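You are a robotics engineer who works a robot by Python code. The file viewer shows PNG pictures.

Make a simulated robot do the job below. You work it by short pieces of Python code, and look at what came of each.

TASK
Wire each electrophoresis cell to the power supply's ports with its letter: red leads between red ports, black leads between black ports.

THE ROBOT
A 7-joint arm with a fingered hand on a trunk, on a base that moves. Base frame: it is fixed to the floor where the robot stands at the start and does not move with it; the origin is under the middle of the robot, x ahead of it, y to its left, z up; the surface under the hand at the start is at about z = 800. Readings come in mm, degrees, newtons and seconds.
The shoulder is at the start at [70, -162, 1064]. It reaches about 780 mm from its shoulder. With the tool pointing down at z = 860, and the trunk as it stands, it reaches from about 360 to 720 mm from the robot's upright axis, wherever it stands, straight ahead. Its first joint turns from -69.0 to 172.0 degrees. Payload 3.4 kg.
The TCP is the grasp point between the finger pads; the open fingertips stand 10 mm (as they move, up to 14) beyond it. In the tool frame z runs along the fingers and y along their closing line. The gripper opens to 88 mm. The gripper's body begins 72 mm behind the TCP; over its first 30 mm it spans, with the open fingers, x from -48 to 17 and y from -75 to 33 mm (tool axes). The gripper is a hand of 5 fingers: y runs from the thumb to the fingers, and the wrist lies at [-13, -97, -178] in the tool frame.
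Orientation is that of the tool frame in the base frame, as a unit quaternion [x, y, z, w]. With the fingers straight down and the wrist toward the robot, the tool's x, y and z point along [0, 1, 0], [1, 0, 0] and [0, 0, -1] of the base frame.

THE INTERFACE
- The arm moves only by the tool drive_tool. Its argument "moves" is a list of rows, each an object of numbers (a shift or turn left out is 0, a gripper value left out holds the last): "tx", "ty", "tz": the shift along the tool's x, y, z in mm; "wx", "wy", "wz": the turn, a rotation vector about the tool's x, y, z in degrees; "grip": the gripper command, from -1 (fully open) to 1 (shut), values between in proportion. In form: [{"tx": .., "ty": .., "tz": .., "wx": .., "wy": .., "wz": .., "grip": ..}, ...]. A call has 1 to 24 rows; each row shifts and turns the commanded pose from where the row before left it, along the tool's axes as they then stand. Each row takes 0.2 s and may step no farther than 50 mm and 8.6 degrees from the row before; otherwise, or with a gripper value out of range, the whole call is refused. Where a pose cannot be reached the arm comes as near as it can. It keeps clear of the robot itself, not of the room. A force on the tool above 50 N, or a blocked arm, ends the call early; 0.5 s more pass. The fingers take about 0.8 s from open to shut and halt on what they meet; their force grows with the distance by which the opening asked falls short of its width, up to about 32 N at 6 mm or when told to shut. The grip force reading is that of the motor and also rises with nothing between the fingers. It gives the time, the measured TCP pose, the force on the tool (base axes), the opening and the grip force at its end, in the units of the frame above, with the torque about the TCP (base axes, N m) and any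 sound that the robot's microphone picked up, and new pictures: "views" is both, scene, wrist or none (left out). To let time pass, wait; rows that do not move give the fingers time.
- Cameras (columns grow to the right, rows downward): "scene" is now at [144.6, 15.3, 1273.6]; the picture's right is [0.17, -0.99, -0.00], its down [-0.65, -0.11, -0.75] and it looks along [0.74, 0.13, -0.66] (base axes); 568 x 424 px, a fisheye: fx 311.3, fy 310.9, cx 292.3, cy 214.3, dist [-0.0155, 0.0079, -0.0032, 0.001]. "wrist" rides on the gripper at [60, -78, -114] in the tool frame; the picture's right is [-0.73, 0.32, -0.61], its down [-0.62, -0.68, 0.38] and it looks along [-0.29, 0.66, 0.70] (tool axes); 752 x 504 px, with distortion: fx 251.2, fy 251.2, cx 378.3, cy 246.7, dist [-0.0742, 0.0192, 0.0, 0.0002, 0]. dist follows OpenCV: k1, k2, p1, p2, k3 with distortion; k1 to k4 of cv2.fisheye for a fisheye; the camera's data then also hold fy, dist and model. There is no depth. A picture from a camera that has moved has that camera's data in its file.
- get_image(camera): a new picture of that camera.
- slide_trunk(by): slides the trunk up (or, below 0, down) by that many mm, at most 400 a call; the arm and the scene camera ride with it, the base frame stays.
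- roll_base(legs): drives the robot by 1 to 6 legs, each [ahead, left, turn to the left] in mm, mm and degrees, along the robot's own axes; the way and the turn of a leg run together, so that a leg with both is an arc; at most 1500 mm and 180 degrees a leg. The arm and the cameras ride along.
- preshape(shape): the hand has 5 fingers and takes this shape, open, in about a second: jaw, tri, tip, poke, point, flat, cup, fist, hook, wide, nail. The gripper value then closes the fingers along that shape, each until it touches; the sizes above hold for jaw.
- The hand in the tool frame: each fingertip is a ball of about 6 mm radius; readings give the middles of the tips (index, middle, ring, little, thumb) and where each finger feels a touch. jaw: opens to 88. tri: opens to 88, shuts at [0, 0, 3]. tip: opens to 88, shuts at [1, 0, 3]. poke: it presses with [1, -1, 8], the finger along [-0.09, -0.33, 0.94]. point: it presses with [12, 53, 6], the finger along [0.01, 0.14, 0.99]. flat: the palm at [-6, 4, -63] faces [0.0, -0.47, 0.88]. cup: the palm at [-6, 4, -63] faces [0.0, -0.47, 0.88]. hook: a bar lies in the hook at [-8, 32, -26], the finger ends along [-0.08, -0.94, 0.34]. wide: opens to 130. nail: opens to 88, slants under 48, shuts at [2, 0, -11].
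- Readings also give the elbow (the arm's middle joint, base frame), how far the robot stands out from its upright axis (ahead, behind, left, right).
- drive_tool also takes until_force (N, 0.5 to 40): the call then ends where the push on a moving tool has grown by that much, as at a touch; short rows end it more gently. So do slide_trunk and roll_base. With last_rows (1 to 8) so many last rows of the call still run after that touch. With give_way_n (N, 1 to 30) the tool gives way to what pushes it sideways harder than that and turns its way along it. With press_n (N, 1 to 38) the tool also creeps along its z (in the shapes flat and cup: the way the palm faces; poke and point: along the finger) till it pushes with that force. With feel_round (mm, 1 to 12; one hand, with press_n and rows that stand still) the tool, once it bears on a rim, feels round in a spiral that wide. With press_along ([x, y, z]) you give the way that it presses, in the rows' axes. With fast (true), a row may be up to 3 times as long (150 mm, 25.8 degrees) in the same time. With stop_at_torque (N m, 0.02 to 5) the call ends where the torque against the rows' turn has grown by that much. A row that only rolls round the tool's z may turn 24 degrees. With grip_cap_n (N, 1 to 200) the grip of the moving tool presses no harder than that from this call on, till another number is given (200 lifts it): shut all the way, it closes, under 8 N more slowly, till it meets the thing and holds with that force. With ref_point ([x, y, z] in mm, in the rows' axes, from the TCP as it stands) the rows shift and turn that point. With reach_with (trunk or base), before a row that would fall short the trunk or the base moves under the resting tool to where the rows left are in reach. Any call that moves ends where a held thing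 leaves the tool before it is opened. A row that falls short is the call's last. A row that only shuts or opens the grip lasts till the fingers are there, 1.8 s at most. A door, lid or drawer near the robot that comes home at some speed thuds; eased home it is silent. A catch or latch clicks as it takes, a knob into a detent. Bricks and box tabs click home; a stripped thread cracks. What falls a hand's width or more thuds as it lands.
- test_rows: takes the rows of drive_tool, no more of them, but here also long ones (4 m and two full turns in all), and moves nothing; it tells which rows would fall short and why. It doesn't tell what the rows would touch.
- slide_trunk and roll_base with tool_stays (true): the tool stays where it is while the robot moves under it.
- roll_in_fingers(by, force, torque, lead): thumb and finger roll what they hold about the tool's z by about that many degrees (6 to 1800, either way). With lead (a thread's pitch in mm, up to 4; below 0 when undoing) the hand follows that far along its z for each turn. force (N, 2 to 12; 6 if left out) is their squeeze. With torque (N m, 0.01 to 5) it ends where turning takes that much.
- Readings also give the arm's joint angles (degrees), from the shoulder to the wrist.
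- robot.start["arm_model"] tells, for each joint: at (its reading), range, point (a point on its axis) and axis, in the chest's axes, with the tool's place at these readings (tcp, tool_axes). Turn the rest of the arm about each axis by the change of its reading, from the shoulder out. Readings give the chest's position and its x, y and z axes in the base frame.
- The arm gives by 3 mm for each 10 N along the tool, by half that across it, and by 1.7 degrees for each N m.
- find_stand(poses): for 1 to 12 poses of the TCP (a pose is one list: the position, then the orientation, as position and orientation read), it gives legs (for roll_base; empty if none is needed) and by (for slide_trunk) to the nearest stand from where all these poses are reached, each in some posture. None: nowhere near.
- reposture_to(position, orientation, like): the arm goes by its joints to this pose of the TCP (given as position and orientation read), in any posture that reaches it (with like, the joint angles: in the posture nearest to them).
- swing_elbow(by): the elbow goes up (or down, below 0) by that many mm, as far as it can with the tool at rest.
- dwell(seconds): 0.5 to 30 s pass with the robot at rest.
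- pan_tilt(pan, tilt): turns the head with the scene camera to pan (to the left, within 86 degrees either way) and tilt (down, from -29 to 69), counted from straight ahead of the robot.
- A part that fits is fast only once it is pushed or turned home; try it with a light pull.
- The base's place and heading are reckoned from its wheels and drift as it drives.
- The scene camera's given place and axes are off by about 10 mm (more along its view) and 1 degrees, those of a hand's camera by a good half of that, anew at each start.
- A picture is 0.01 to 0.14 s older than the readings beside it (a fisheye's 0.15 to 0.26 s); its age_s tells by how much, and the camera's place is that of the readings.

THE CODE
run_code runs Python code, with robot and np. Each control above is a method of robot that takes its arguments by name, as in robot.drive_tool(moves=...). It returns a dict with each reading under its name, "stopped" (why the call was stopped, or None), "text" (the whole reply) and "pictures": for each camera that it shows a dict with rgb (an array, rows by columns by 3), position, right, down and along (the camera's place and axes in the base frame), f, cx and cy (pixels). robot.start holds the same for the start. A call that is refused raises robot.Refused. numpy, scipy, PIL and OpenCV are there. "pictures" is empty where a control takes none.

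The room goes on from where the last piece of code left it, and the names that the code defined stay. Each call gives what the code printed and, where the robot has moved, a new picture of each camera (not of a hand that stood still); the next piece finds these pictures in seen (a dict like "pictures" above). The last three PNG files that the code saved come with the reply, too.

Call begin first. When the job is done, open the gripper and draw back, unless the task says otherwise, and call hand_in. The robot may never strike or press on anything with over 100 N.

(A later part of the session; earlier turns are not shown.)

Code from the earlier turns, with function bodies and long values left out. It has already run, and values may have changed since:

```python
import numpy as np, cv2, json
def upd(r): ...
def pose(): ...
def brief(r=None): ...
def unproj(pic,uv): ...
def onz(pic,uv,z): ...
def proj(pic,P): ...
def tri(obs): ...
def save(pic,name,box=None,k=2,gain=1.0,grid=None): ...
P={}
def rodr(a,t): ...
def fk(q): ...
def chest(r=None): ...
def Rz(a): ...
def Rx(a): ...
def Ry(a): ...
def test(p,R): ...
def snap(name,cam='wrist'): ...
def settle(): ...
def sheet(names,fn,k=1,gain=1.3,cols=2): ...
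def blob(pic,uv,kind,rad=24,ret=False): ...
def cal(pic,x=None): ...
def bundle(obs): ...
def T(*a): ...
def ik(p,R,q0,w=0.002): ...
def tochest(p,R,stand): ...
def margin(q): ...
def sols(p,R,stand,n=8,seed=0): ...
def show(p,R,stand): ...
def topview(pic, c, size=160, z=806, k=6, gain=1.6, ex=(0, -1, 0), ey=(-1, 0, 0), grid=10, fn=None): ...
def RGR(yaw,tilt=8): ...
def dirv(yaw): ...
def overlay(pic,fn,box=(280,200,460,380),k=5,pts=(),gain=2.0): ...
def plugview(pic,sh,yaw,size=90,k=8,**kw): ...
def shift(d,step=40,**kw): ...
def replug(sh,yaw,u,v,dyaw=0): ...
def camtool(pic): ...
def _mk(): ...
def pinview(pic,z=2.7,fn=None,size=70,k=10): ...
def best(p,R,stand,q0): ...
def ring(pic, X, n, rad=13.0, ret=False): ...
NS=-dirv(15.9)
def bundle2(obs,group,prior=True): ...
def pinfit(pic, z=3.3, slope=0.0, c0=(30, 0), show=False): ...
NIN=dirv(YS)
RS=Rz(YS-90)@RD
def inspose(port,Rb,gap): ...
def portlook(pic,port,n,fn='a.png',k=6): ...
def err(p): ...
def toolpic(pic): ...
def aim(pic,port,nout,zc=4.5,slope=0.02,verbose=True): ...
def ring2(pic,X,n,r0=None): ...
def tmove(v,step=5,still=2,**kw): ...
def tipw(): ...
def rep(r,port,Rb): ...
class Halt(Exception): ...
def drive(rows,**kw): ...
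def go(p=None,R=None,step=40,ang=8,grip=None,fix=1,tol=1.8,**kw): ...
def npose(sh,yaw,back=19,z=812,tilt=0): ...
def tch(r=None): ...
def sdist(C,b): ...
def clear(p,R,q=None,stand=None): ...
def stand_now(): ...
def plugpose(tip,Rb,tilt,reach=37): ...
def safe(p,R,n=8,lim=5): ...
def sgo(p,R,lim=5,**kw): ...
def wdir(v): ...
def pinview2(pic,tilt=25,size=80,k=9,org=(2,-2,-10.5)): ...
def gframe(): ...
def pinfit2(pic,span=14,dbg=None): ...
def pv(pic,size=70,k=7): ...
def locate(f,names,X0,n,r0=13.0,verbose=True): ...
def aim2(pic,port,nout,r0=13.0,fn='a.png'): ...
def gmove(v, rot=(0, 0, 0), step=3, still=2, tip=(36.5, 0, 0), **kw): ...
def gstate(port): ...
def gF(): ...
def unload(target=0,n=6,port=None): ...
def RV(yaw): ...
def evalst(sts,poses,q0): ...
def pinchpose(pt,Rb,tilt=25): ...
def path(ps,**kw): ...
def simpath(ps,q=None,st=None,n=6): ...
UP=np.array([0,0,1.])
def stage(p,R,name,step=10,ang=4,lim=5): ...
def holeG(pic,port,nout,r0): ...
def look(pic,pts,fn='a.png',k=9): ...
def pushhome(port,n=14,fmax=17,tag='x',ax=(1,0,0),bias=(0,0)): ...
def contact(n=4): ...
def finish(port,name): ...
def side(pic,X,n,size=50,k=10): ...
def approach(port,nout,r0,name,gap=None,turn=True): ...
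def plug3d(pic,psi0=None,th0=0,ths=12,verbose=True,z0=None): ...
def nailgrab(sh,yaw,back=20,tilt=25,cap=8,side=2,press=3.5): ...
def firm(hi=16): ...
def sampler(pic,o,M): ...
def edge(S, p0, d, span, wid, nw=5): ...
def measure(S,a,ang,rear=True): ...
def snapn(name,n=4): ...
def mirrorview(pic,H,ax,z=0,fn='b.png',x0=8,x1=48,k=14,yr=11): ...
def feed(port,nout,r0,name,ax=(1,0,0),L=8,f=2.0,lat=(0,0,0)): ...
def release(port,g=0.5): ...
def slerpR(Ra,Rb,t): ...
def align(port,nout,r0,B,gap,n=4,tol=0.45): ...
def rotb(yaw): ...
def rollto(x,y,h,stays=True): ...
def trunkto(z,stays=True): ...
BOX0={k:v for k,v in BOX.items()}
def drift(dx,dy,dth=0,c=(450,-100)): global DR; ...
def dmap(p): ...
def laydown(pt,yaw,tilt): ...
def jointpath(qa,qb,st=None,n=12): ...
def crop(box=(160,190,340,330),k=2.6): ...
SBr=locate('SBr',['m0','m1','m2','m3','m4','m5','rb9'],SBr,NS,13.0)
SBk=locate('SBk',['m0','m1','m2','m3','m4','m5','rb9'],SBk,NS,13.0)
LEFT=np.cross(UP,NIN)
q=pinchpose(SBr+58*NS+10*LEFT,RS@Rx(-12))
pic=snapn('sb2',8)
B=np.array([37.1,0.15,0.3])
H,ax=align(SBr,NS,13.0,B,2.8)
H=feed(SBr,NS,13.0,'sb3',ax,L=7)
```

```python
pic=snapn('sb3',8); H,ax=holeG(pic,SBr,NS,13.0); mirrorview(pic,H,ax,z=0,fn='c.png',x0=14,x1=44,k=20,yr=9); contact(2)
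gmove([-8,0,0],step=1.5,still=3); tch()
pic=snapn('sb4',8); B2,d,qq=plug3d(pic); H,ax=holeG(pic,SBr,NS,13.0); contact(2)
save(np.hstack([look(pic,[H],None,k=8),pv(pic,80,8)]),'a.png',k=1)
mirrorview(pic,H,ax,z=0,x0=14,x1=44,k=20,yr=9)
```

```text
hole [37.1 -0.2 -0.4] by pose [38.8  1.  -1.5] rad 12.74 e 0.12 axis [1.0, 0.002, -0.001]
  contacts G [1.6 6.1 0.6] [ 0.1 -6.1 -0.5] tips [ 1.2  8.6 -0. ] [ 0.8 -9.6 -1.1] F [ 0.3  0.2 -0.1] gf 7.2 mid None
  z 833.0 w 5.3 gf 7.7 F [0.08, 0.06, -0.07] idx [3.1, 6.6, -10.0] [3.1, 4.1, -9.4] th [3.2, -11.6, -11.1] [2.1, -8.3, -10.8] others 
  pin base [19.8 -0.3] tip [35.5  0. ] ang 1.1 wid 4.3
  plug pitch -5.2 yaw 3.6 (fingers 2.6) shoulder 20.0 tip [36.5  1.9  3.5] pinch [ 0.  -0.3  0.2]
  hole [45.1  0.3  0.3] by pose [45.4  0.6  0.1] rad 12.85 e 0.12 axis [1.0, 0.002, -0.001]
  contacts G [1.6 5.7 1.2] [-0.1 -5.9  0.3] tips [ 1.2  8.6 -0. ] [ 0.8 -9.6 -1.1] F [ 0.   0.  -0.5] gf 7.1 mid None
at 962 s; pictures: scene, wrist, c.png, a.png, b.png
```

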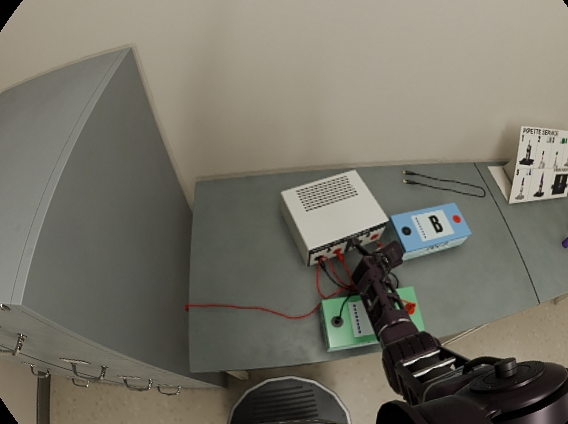

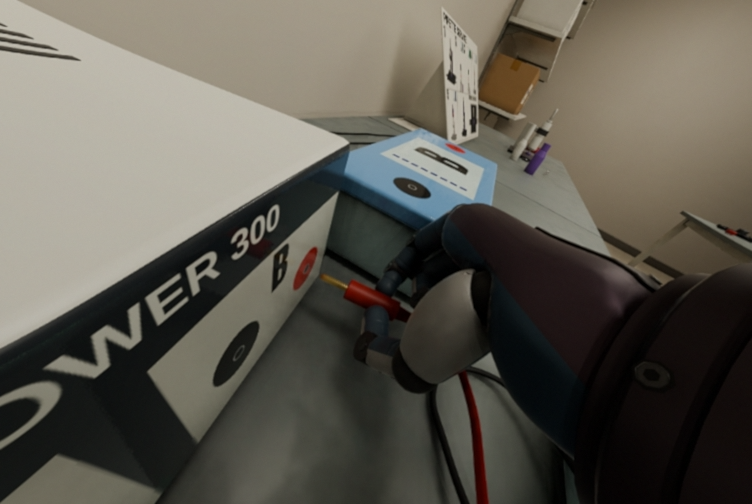

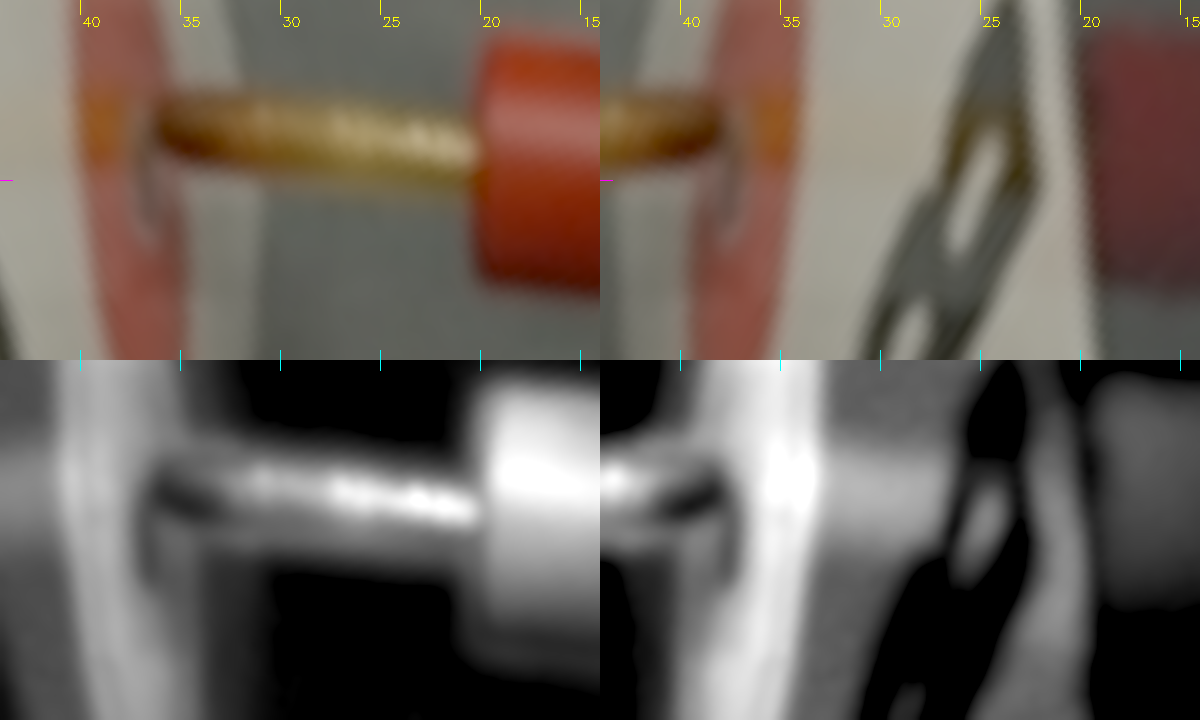

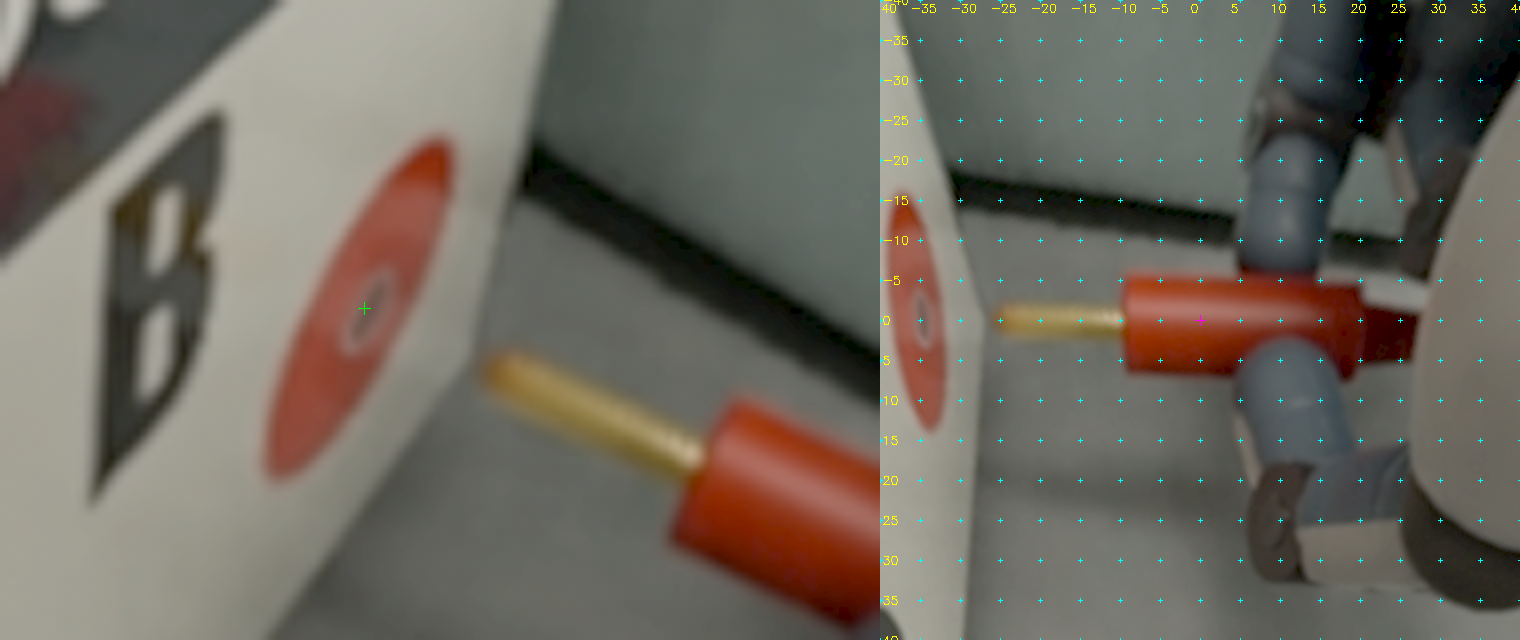

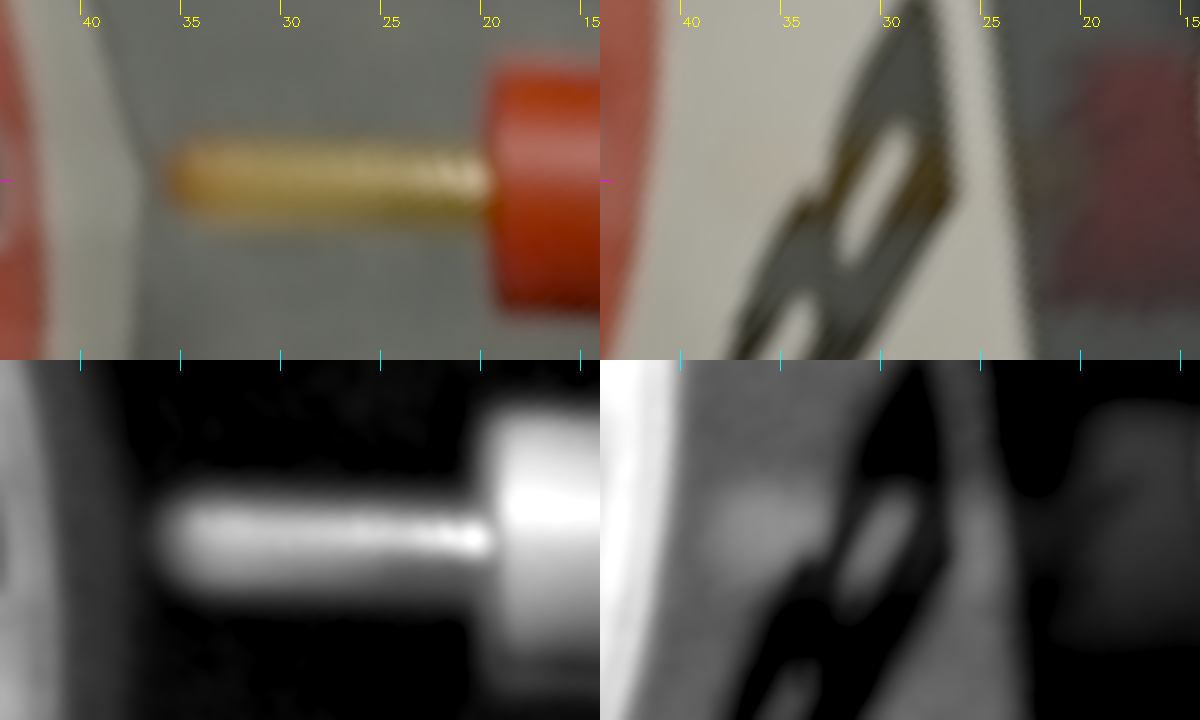

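```python
B=np.array([36.6,2.1,3.5])
H,ax=align(SBr,NS,13.0,B,5.5)
pic=snapn('sb5',8); B2,d,qq=plug3d(pic); H,ax=holeG(pic,SBr,NS,13.0)
save(np.hstack([look(pic,[H,B],None,k=8),pv(pic,80,8)]),'a.png',k=1)
mirrorview(pic,H,ax,z=H[2],x0=16,x1=46,k=20,yr=9)
```

```text
hole [45.   0.5  0.4] by pose [45.2  0.8  0.2] rad 12.86 e 0.10 axis [1.0, 0.002, -0.001]
  hole [42.7  1.8  2.7] by pose [43.9  2.6  1.9] rad 12.82 e 0.09 axis [1.0, 0.002, -0.001]
  hole [41.7  2.5  4.5] by pose [41.8  3.3  4. ] rad 12.86 e 0.12 axis [1.0, 0.002, -0.001]
  hole [42.4  1.5  2.4] by pose [43.   1.4  2.2] rad 12.71 e 0.09 axis [1.0, 0.002, -0.003]
  off [ 5.8 -0.6 -1.1]
  pin base [19.8 -0.5] tip [35.6 -0.2] ang 1.2 wid 4.3
  plug pitch -4.8 yaw 2.9 (fingers 2.6) shoulder 20.0 tip [36.5  1.8  3.6] pinch [ 0.  -0.1  0.5]
  hole [42.4  2.5  4. ] by pose [44.4  2.7  3.4] rad 12.77 e 0.10 axis [1.0, 0.002, -0.001]
at 966 s; pictures: scene, wrist, a.png, b.png
```

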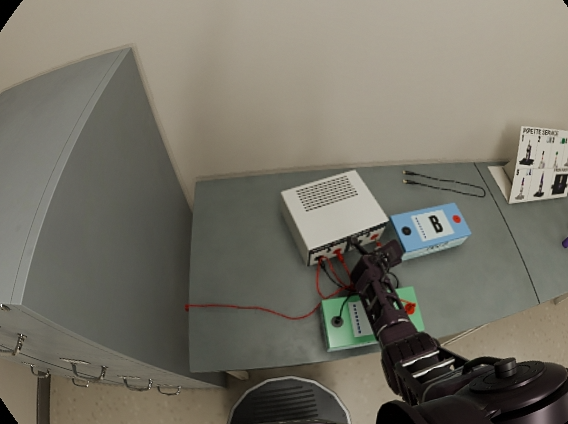

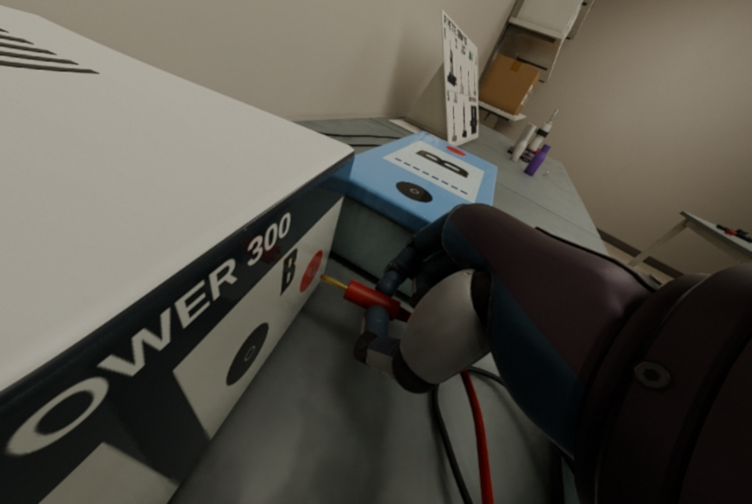

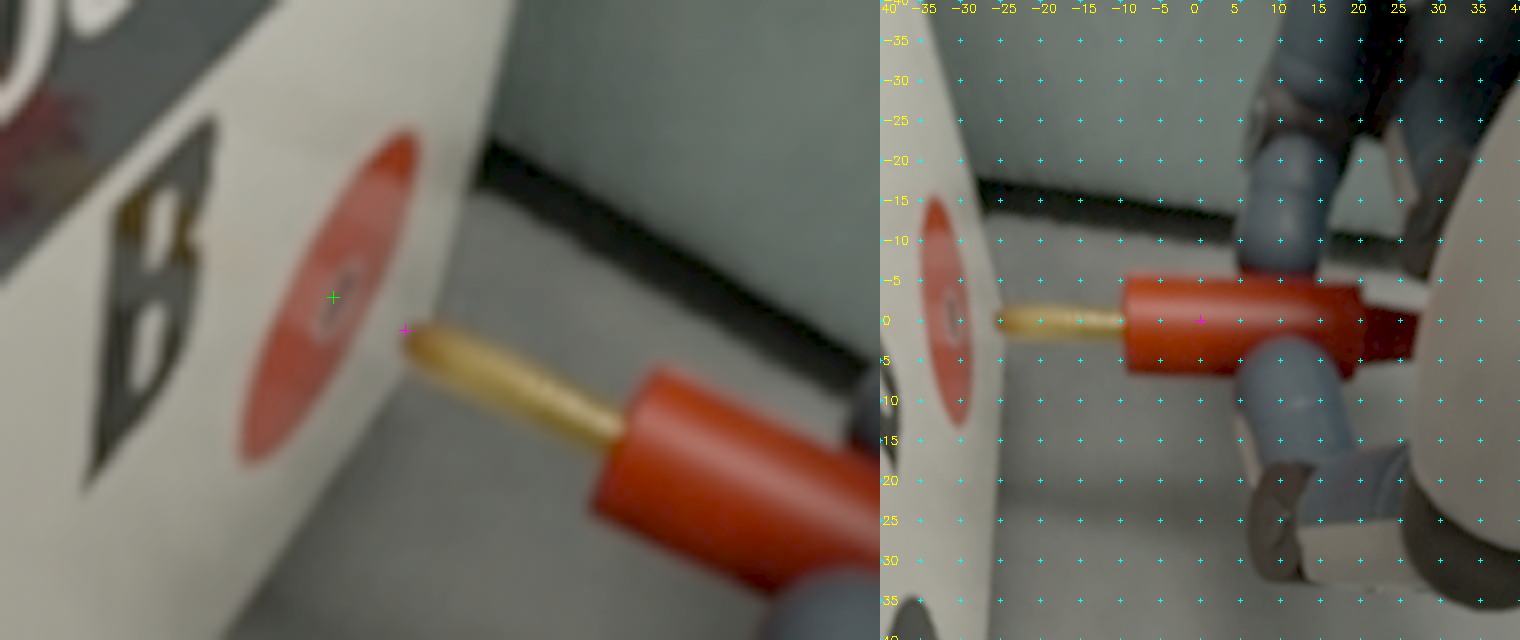

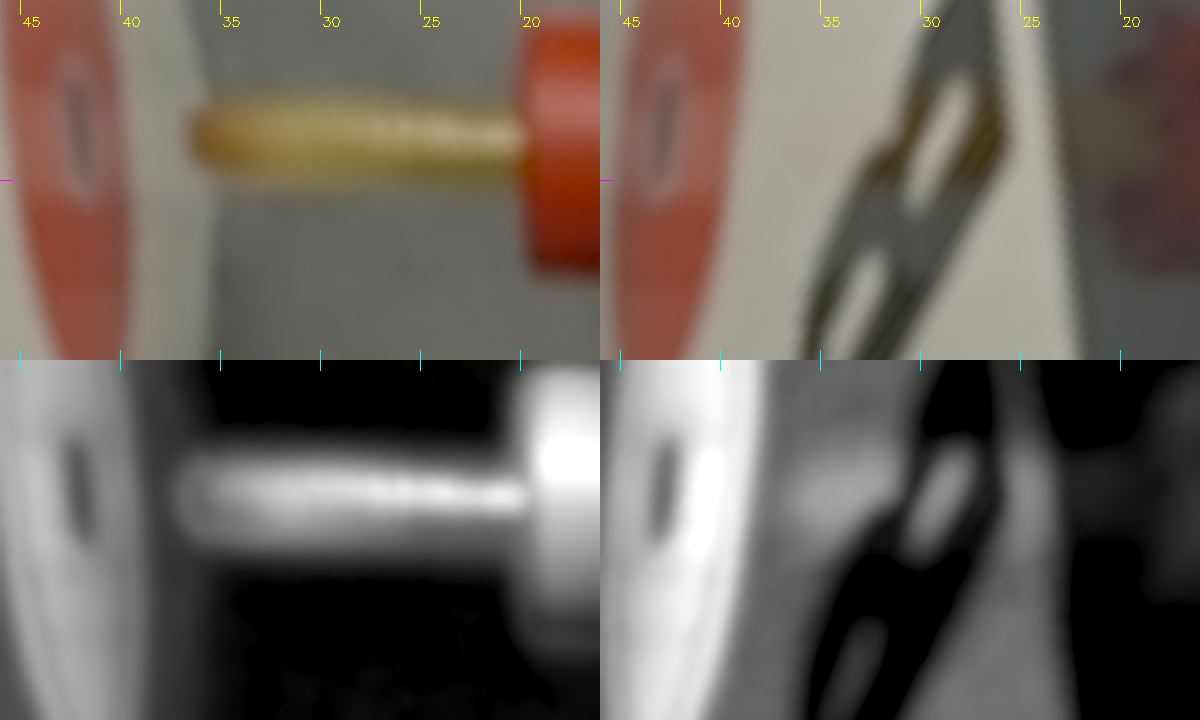

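```python
B=np.array([36.7,2.3,4.0])
gmove([3.5,0,0],step=0.7,still=3)
pic=snapn('al',2); H,ax=holeG(pic,SBr,NS,13.0); off=H-B; print(off)
if np.abs(off[1:]).max()<0.8: H=feed(SBr,NS,13.0,'sb6',ax,L=off[0]+4.5,lat=(0,0.6*off[1],0.6*off[2]))
```

```text
hole [39.   1.9  4. ] by pose [39.9  2.9  3.1] rad 12.81 e 0.11 axis [1.0, 0.002, -0.001]
[ 2.3 -0.4 -0. ]
  depth(pose) 1.5 F(along,across,down) [-0.4  0.1  0.1] gf 6.6 w 5.3 [[3.1, 3.9, -9.2], [1.7, -7.8, -10.8]] []
  hole [32.6  2.2  3. ] by pose [35.   2.8  2.2] rad 12.94 e 0.12 axis [1.0, 0.002, -0.001]
at 971 s; pictures: scene, wrist, a.png
```

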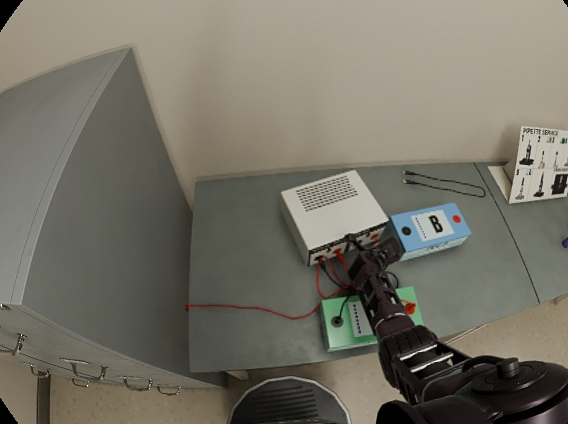

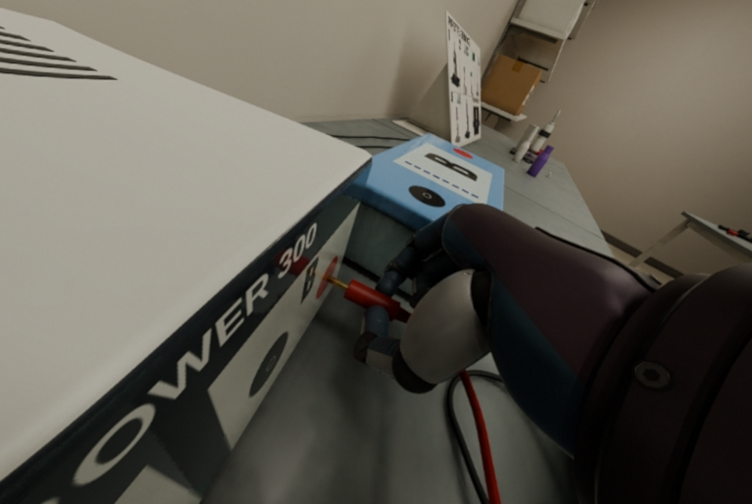

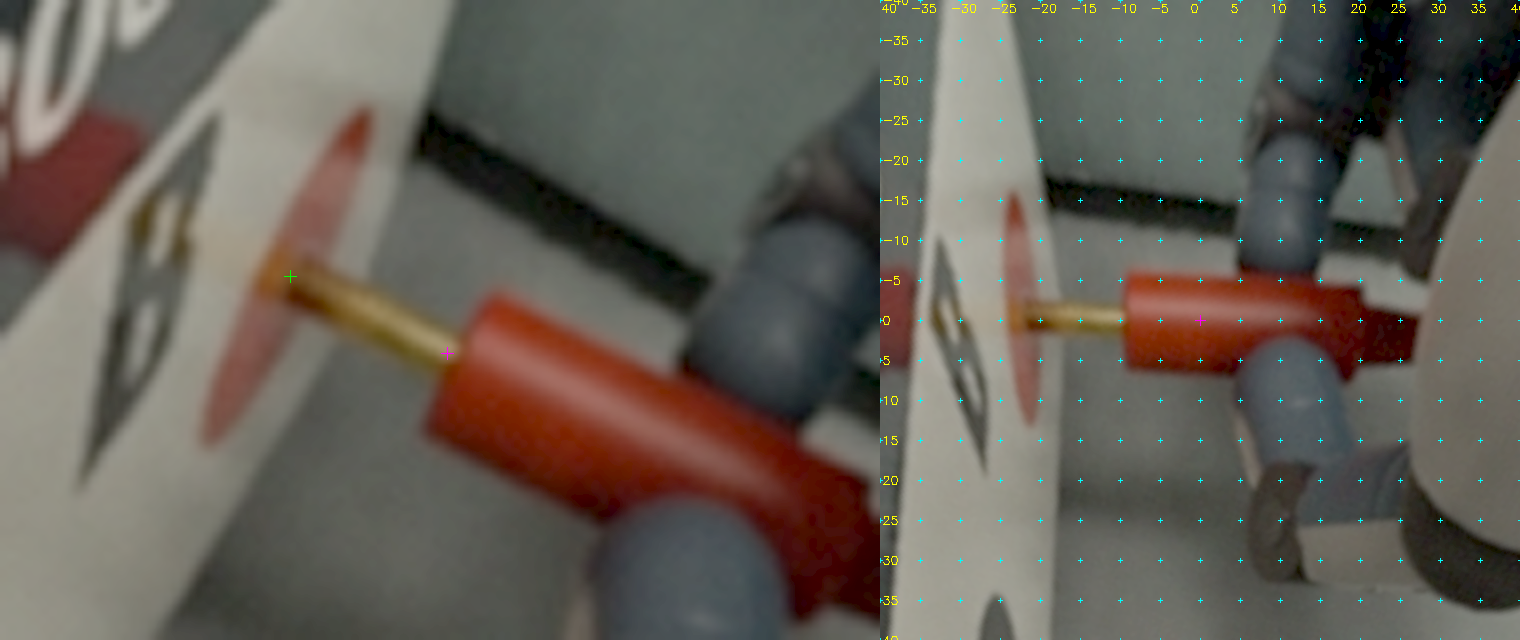

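```python
gmove([1.0,2.1,2.0],step=0.7,still=3); gstate(SBr); c=contact()
pic=snapn('sb7'); H,ax=holeG(pic,SBr,NS,13.0)
save(np.hstack([look(pic,[H,np.array([20,0,0.])],None,k=8),pv(pic,80,8)]),'a.png',k=1)
```

```text
depth(pose) 4.2 F(along,across,down) [-1.  -0.3 -0.1] gf 7.3 w 5.5 [[2.7, 4.3, -10.0], [1.7, -8.5, -10.9]] []
  contacts G [1.1 6.  0.4] [ 0.1 -5.7 -0.4] tips [ 1.2  8.6 -0. ] [ 0.4 -9.8  0.1] F [-1.5 -0.4  0.1] gf 7.0 mid None
  hole [31.5  0.1  0.2] by pose [32.3  1.9 -1. ] rad 12.81 e 0.12 axis [1.0, 0.002, -0.001]
at 975 s; pictures: scene, wrist, a.png
```

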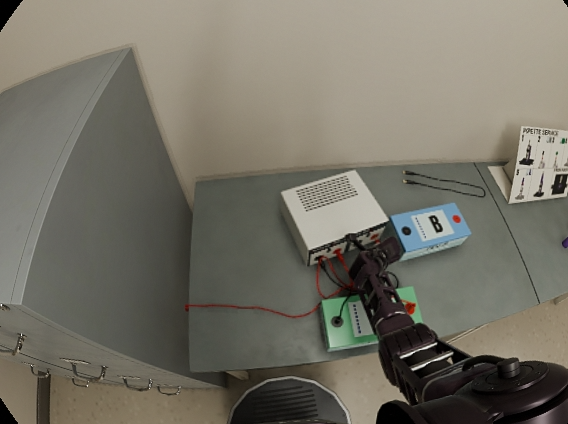

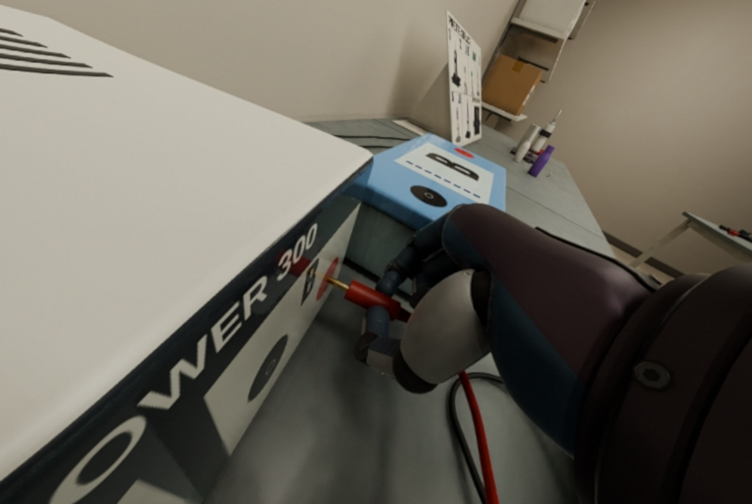

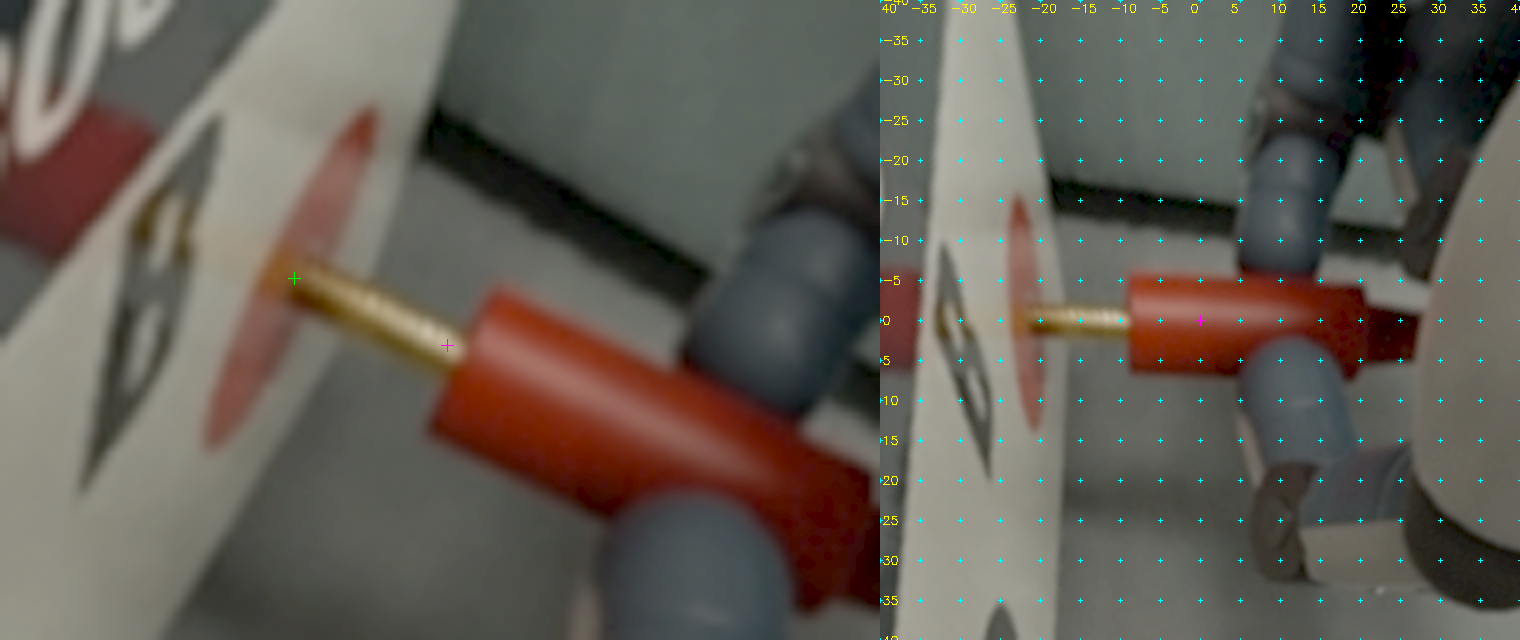

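```python
r=drive([{'grip':1},{},{},{}],grip_cap_n=20); tch()
ok=pushhome(SBr,n=12,tag='sbp',ax=ax,fmax=15); print(ok); contact(2)
```

```text
z 831.7 w 5.1 gf 8.8 F [-1.03, -0.62, 0.21] idx [3.1, 6.6, -10.0] [2.5, 4.4, -9.2] th [1.9, -11.5, -11.7] [1.6, -7.0, -10.9] others 
  depth(pose) 4.5 F(along,across,down) [-1.7  0.4  0.4] gf 12.0 w 5.8 [[6.1, 3.8, -6.5], [3.3, -7.3, -11.1]] []
  depth(pose) 7.3 F(along,across,down) [-3.6  0.3  0.1] gf 19.4 w 5.4 [[4.0, 3.6, -7.8], [2.4, -7.6, -10.5]] []
  depth(pose) 10.1 F(along,across,down) [-2.4 -0.4  0.6] gf 20.0 w 4.8 [[2.2, 3.8, -7.8], [3.1, -6.8, -10.4]] []
  depth(pose) 10.9 F(along,across,down) [-4.1 -0.8 -0.2] gf 19.9 w 4.7 [[2.1, 3.8, -8.7], [3.0, -7.8, -10.3]] []
  depth(pose) 11.5 F(along,across,down) [-6.4 -0.6 -0.6] gf 19.6 w 4.7 [[2.1, 3.4, -8.2], [1.3, -7.2, -10.5]] []
  depth(pose) 12.8 F(along,across,down) [-7.1 -0.6 -0.1] gf 19.9 w 5.1 [[3.3, 3.6, -8.9], [2.7, -7.4, -10.1]] []
  depth(pose) 13.5 F(along,across,down) [-9.7  0.1  0.2] gf 19.9 w 5.2 [[2.8, 4.7, -9.0], [3.4, -7.2, -10.1]] []
  depth(pose) 19.3 F(along,across,down) [-8.2 -0.6  0.2] gf 19.9 w 5.2 [[2.5, 4.5, -9.9], [2.5, -6.8, -10.9]] ['heard: snap']
True
  contacts G [1.3 5.8 1.1] [ 1.5 -4.9  0.1] tips [1.4 9.  0.1] [-1.  -9.1 -1.2] F [-8.  -1.  -0.2] gf 20.2 mid None
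at 987 s; pictures: scene, wrist, a.png
```

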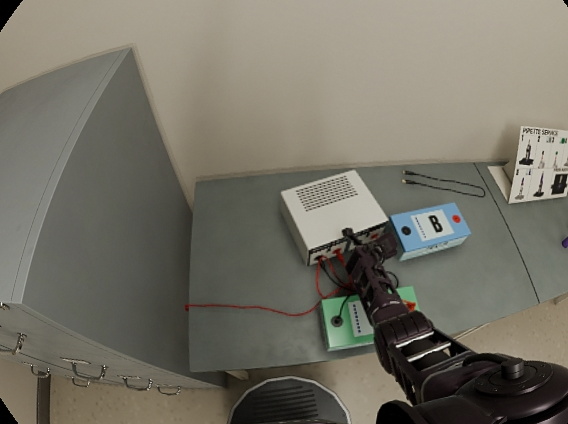

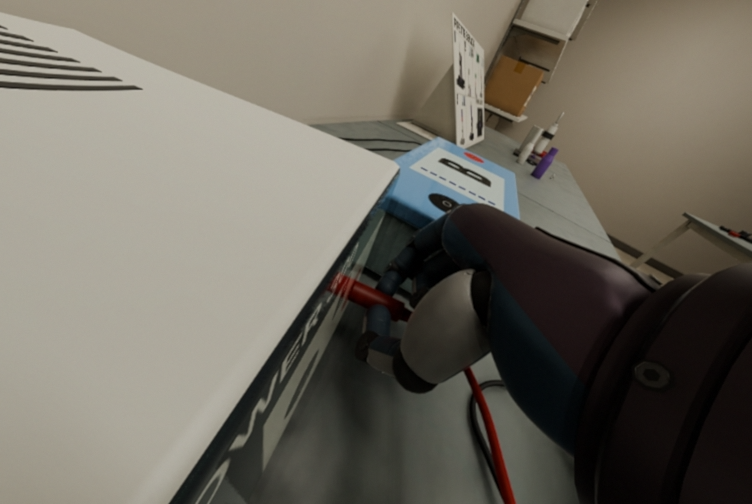

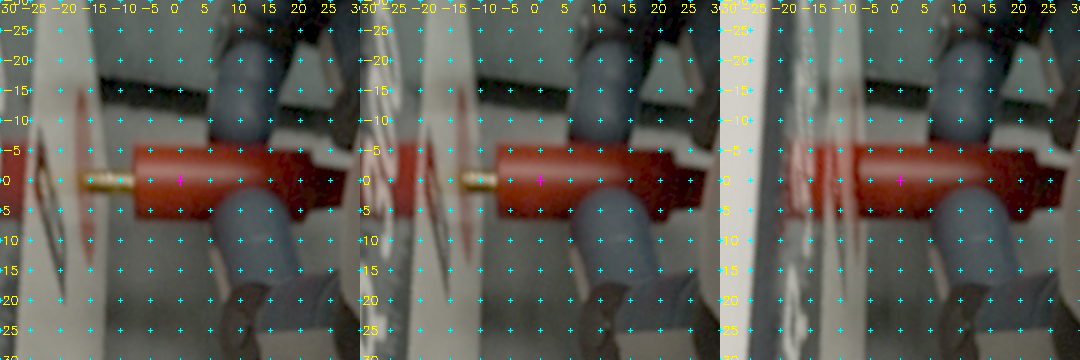

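```python
def seat(port,fmax=11.5,n=4):
    for i in range(n):
        F=gF()
        if -F[0]>fmax: break
        r=gmove([1.4,np.clip(0.4*F[1],-.6,.6),np.clip(0.4*F[2],-.6,.6)],step=1,still=3); gstate(port)
        t=r.get('touch')
        if not t or not t[0] or not t[4] or r['width']<3.5: break
seat(SBr); a1=pv(snapn('sb8'),60,8)
release(SBr,0.62)
r=shift(np.array([0,0,14])+1.5*LEFT+1*NS,step=2.5,until_force=3); r=settle(); tch(); pic=snapn('sb9'); a2=side(pic,SBr,NS,48,10)
r=shift(np.array([0,0,30])+8*LEFT+3*NS,step=5,until_force=3); r=settle(); tch(); pic=snapn('sb10'); a3=side(pic,SBr,NS,48,10)
save(np.hstack([a1,a2,a3]),'a.png',k=1)
```

```text
depth(pose) 19.5 F(along,across,down) [-9.3  0.2 -1.5] gf 20.4 w 5.6 [[2.8, 4.0, -8.4], [3.0, -7.3, -10.4]] []
  depth(pose) 19.6 F(along,across,down) [-11.1  -1.1  -0.6] gf 20.4 w 5.7 [[2.7, 3.4, -8.8], [2.6, -7.5, -9.8]] []
  depth(pose) 19.4 F(along,across,down) [-12.8  -0.    0. ] gf 20.3 w 5.7 [[3.6, 3.7, -9.1], [3.0, -6.5, -10.1]] []
  depth(pose) 15.7 F(along,across,down) [-0.2  0.9 -1.3] gf 9.0 w 5.5 [[3.3, 3.9, -9.2], [3.0, -8.0, -11.0]] []
  z 834.4 w 16.9 gf 0.0 F [-0.01, 0.15, 0.52] idx [2.5, 13.6, -10.1] None th [2.0, -14.9, -10.4] None others 
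  z 848.2 w 16.9 gf 0.0 F [-0.18, 0.14, -0.18] idx [2.5, 13.6, -10.1] None th [2.0, -14.9, -10.4] None others 
  z 878.6 w 17.0 gf 0.1 F [0.08, -0.22, -0.19] idx [2.5, 13.6, -10.1] None th [2.0, -14.9, -10.4] None others
at 1005 s; pictures: scene, wrist, a.png
```

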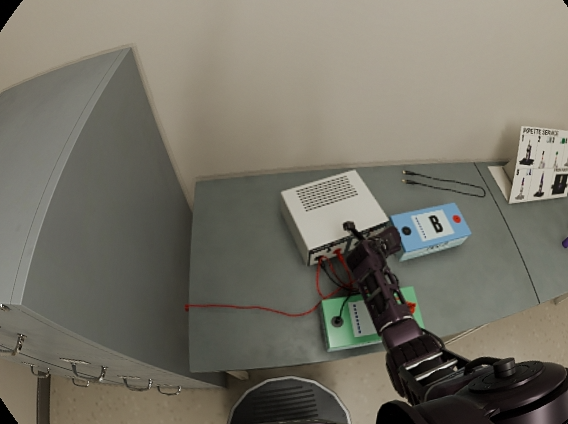

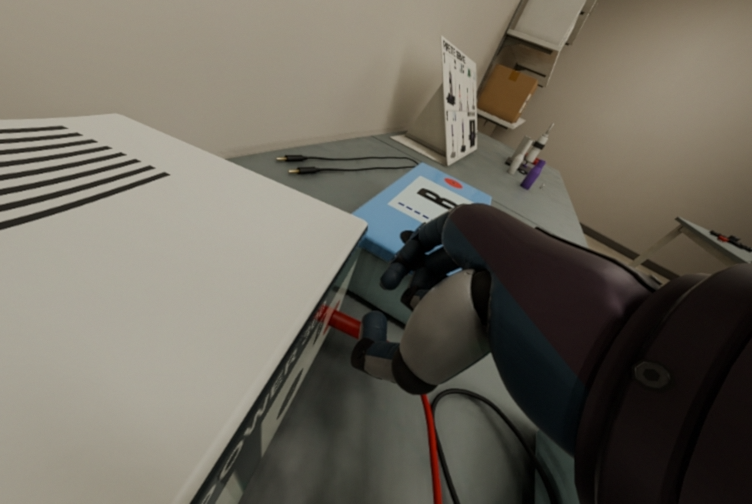

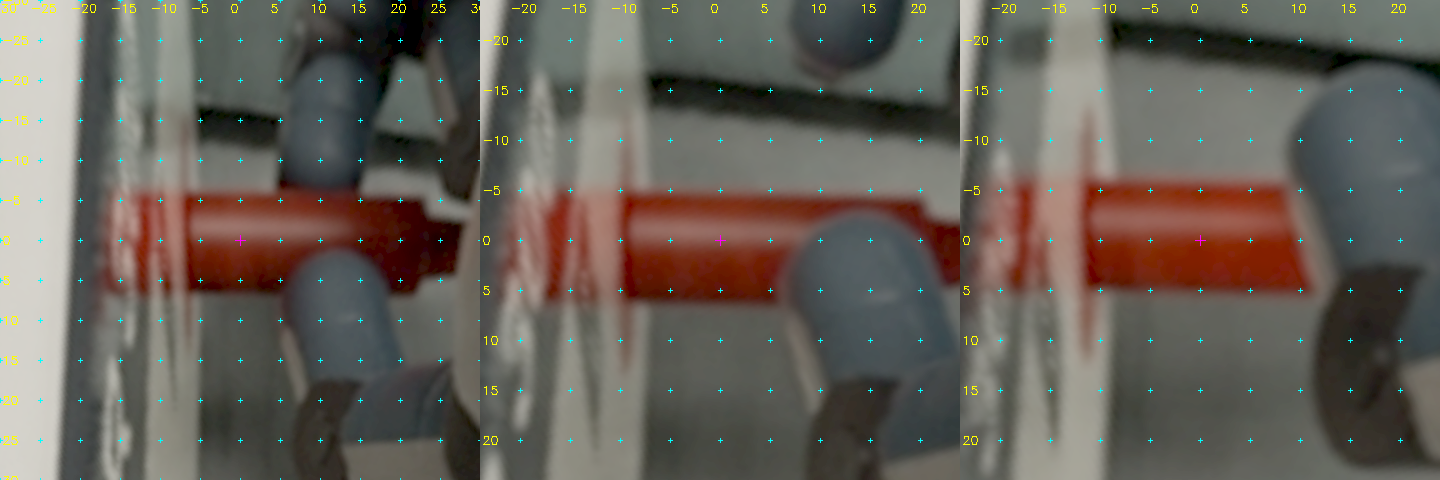

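```python
BOX0['SBrplug']=((455-20*NIN[0],-195.5-20*NIN[1]),15.75,(20,6),848); drift(-2,-7)
sgo(*pinchpose((400,-190,990),rotb(25)),step=15)
c=cal(P['s']); print('edge plug',onz(c,(186.5,307),800),'edge',onz(c,(189,280),800),onz(c,(189,340),800))
poses=[pinchpose((300,338,793),rotb(90),20),pinchpose((300,300,900),rotb(90),20),pinchpose((290,200,806),rotb(90),20)]
evalst([(-100,100,3,1395),(-100,100,3,1300),(-100,100,3,1200),(-100,100,20,1300),(-100,100,20,1200)],poses,np.array([40,10,-60,80,40,-45,20.]))
```

```text
at [404.1, -190.9, 978.7] q [2.0, 23.0, -3.0, 101.0, -8.0, -70.0, 87.0] clear {'PS': (25, 13)}
edge plug [313.5 334.4 800. ] edge [394.2 329.6 800. ] [220.2 326.3 800. ]
(-100, 100, 3, 1395)
     (-27, [29, -23, -90, 17, -23, -27, 123], {'cab': (18, 22)})
     (18, [20, -5, -65, 70, -16, -54, 85], {})
     (26, [12, 3, -56, 60, -24, -32, 85], {})
(-100, 100, 3, 1300)
     (11, [26, -12, -73, 55, -16, -50, 94], {'cab': (18, 22)})
     (11, [13, -8, -52, 91, -17, -70, 64], {})
     (28, [9, 10, -54, 90, -12, -53, 72], {})
(-100, 100, 3, 1200)
     (11, [22, -10, -62, 81, -14, -70, 77], {'A': (29, 39), 'cab': (18, 22)})
     (-8, [5, -23, -39, 105, -24, -81, 41], {})
     (9, [5, 5, -44, 110, -9, -72, 55], {})
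(-100, 100, 20, 1300)
     (23, [17, 0, -53, 71, -22, -56, 90], {'cab': (18, 22)})
     (11, [2, -8, -29, 103, -22, -70, 55], {})
     (28, [-4, 14, -34, 99, -16, -53, 70], {})
(-100, 100, 20, 1200)
     (11, [8, -9, -35, 94, -24, -70, 63], {'cab': (18, 22)})
     (-9, [1, -23, -21, 117, -28, -81, 35], {})
     (10, [-9, 1, -20, 120, -12, -71, 45], {})
at 1007 s; pictures: scene, wrist
```

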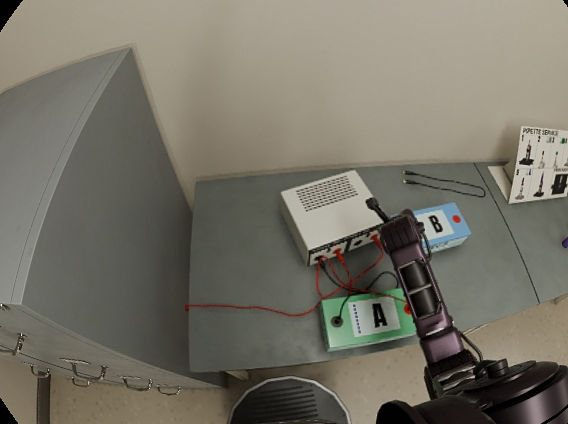

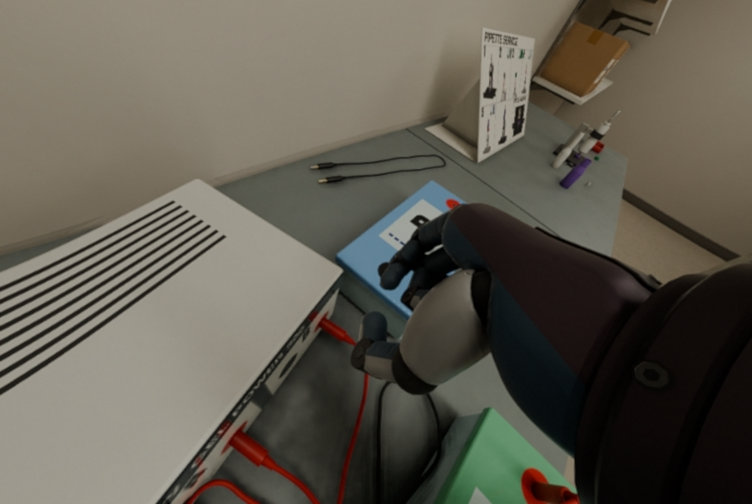

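```python
r=drive([{'grip':0.5},{}])
pp=[pinchpose((380,-20,1000),rotb(65)),pinchpose((350,160,950),rotb(100))]
simpath(pp); path(pp)
rollto(-140,120,20); trunkto(1290)
pp=[pinchpose((320,290,880),rotb(95),22),pinchpose((313,330,850),rotb(92),22)]
simpath(pp); sgo(*pp[0]); pic=snap('e0'); sgo(*pp[1],step=10,until_force=4); pic=snapn('e1')
save(pic,'w.png',box=(230,200,480,420),k=4,gain=1.7,grid=20); save(P['e0'],'b.png',box=(200,180,450,400),k=4,gain=1.7,grid=20); save(snap('s','scene'),'s.png',k=2,gain=1.4)
```

```text
[382.9 -18.5 989.6] [3, 26, -22, 110, 5, -63, 68] margin 12 {}
   [351.5 162.9 939.6] [15, 16, -44, 93, 16, -49, 47] margin 20 {}
at [383.5, -17.6, 990.6] q [4.0, 26.0, -22.0, 110.0, 5.0, -63.0, 68.0] clear {}
at [351.9, 162.1, 939.9] q [15.0, 17.0, -44.0, 93.0, 16.0, -49.0, 47.0] clear {}
base [-139.5, 123.5, 19.9] tcp [351.0, 161.0, 939.3] q [8.0, 32.0, -31.0, 97.0, 22.0, -44.0, 53.0] elbow [92.4, -130.1, 1131.8]
chest [-138.0, 121.4, 1290.5] tcp [351.2, 160.7, 939.1] q [12.0, 38.0, -28.0, 116.0, 27.0, -63.0, 58.0] elbow [115.9, -149.3, 1052.3]
   [321.8 292.2 869.5] [16, 13, -39, 98, -1, -65, 66] margin 15 {}
   [314.9 332.1 839.5] [17, 5, -41, 86, -10, -61, 72] margin 17 {}
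at [321.4, 293.0, 869.3] q [16.0, 12.0, -40.0, 98.0, -1.0, -66.0, 66.0] clear {}
at [315.2, 332.5, 840.6] q [17.0, 4.0, -41.0, 87.0, -10.0, -61.0, 71.0] clear {}
at 1022 s; pictures: scene, wrist, w.png, b.png, s.png
```

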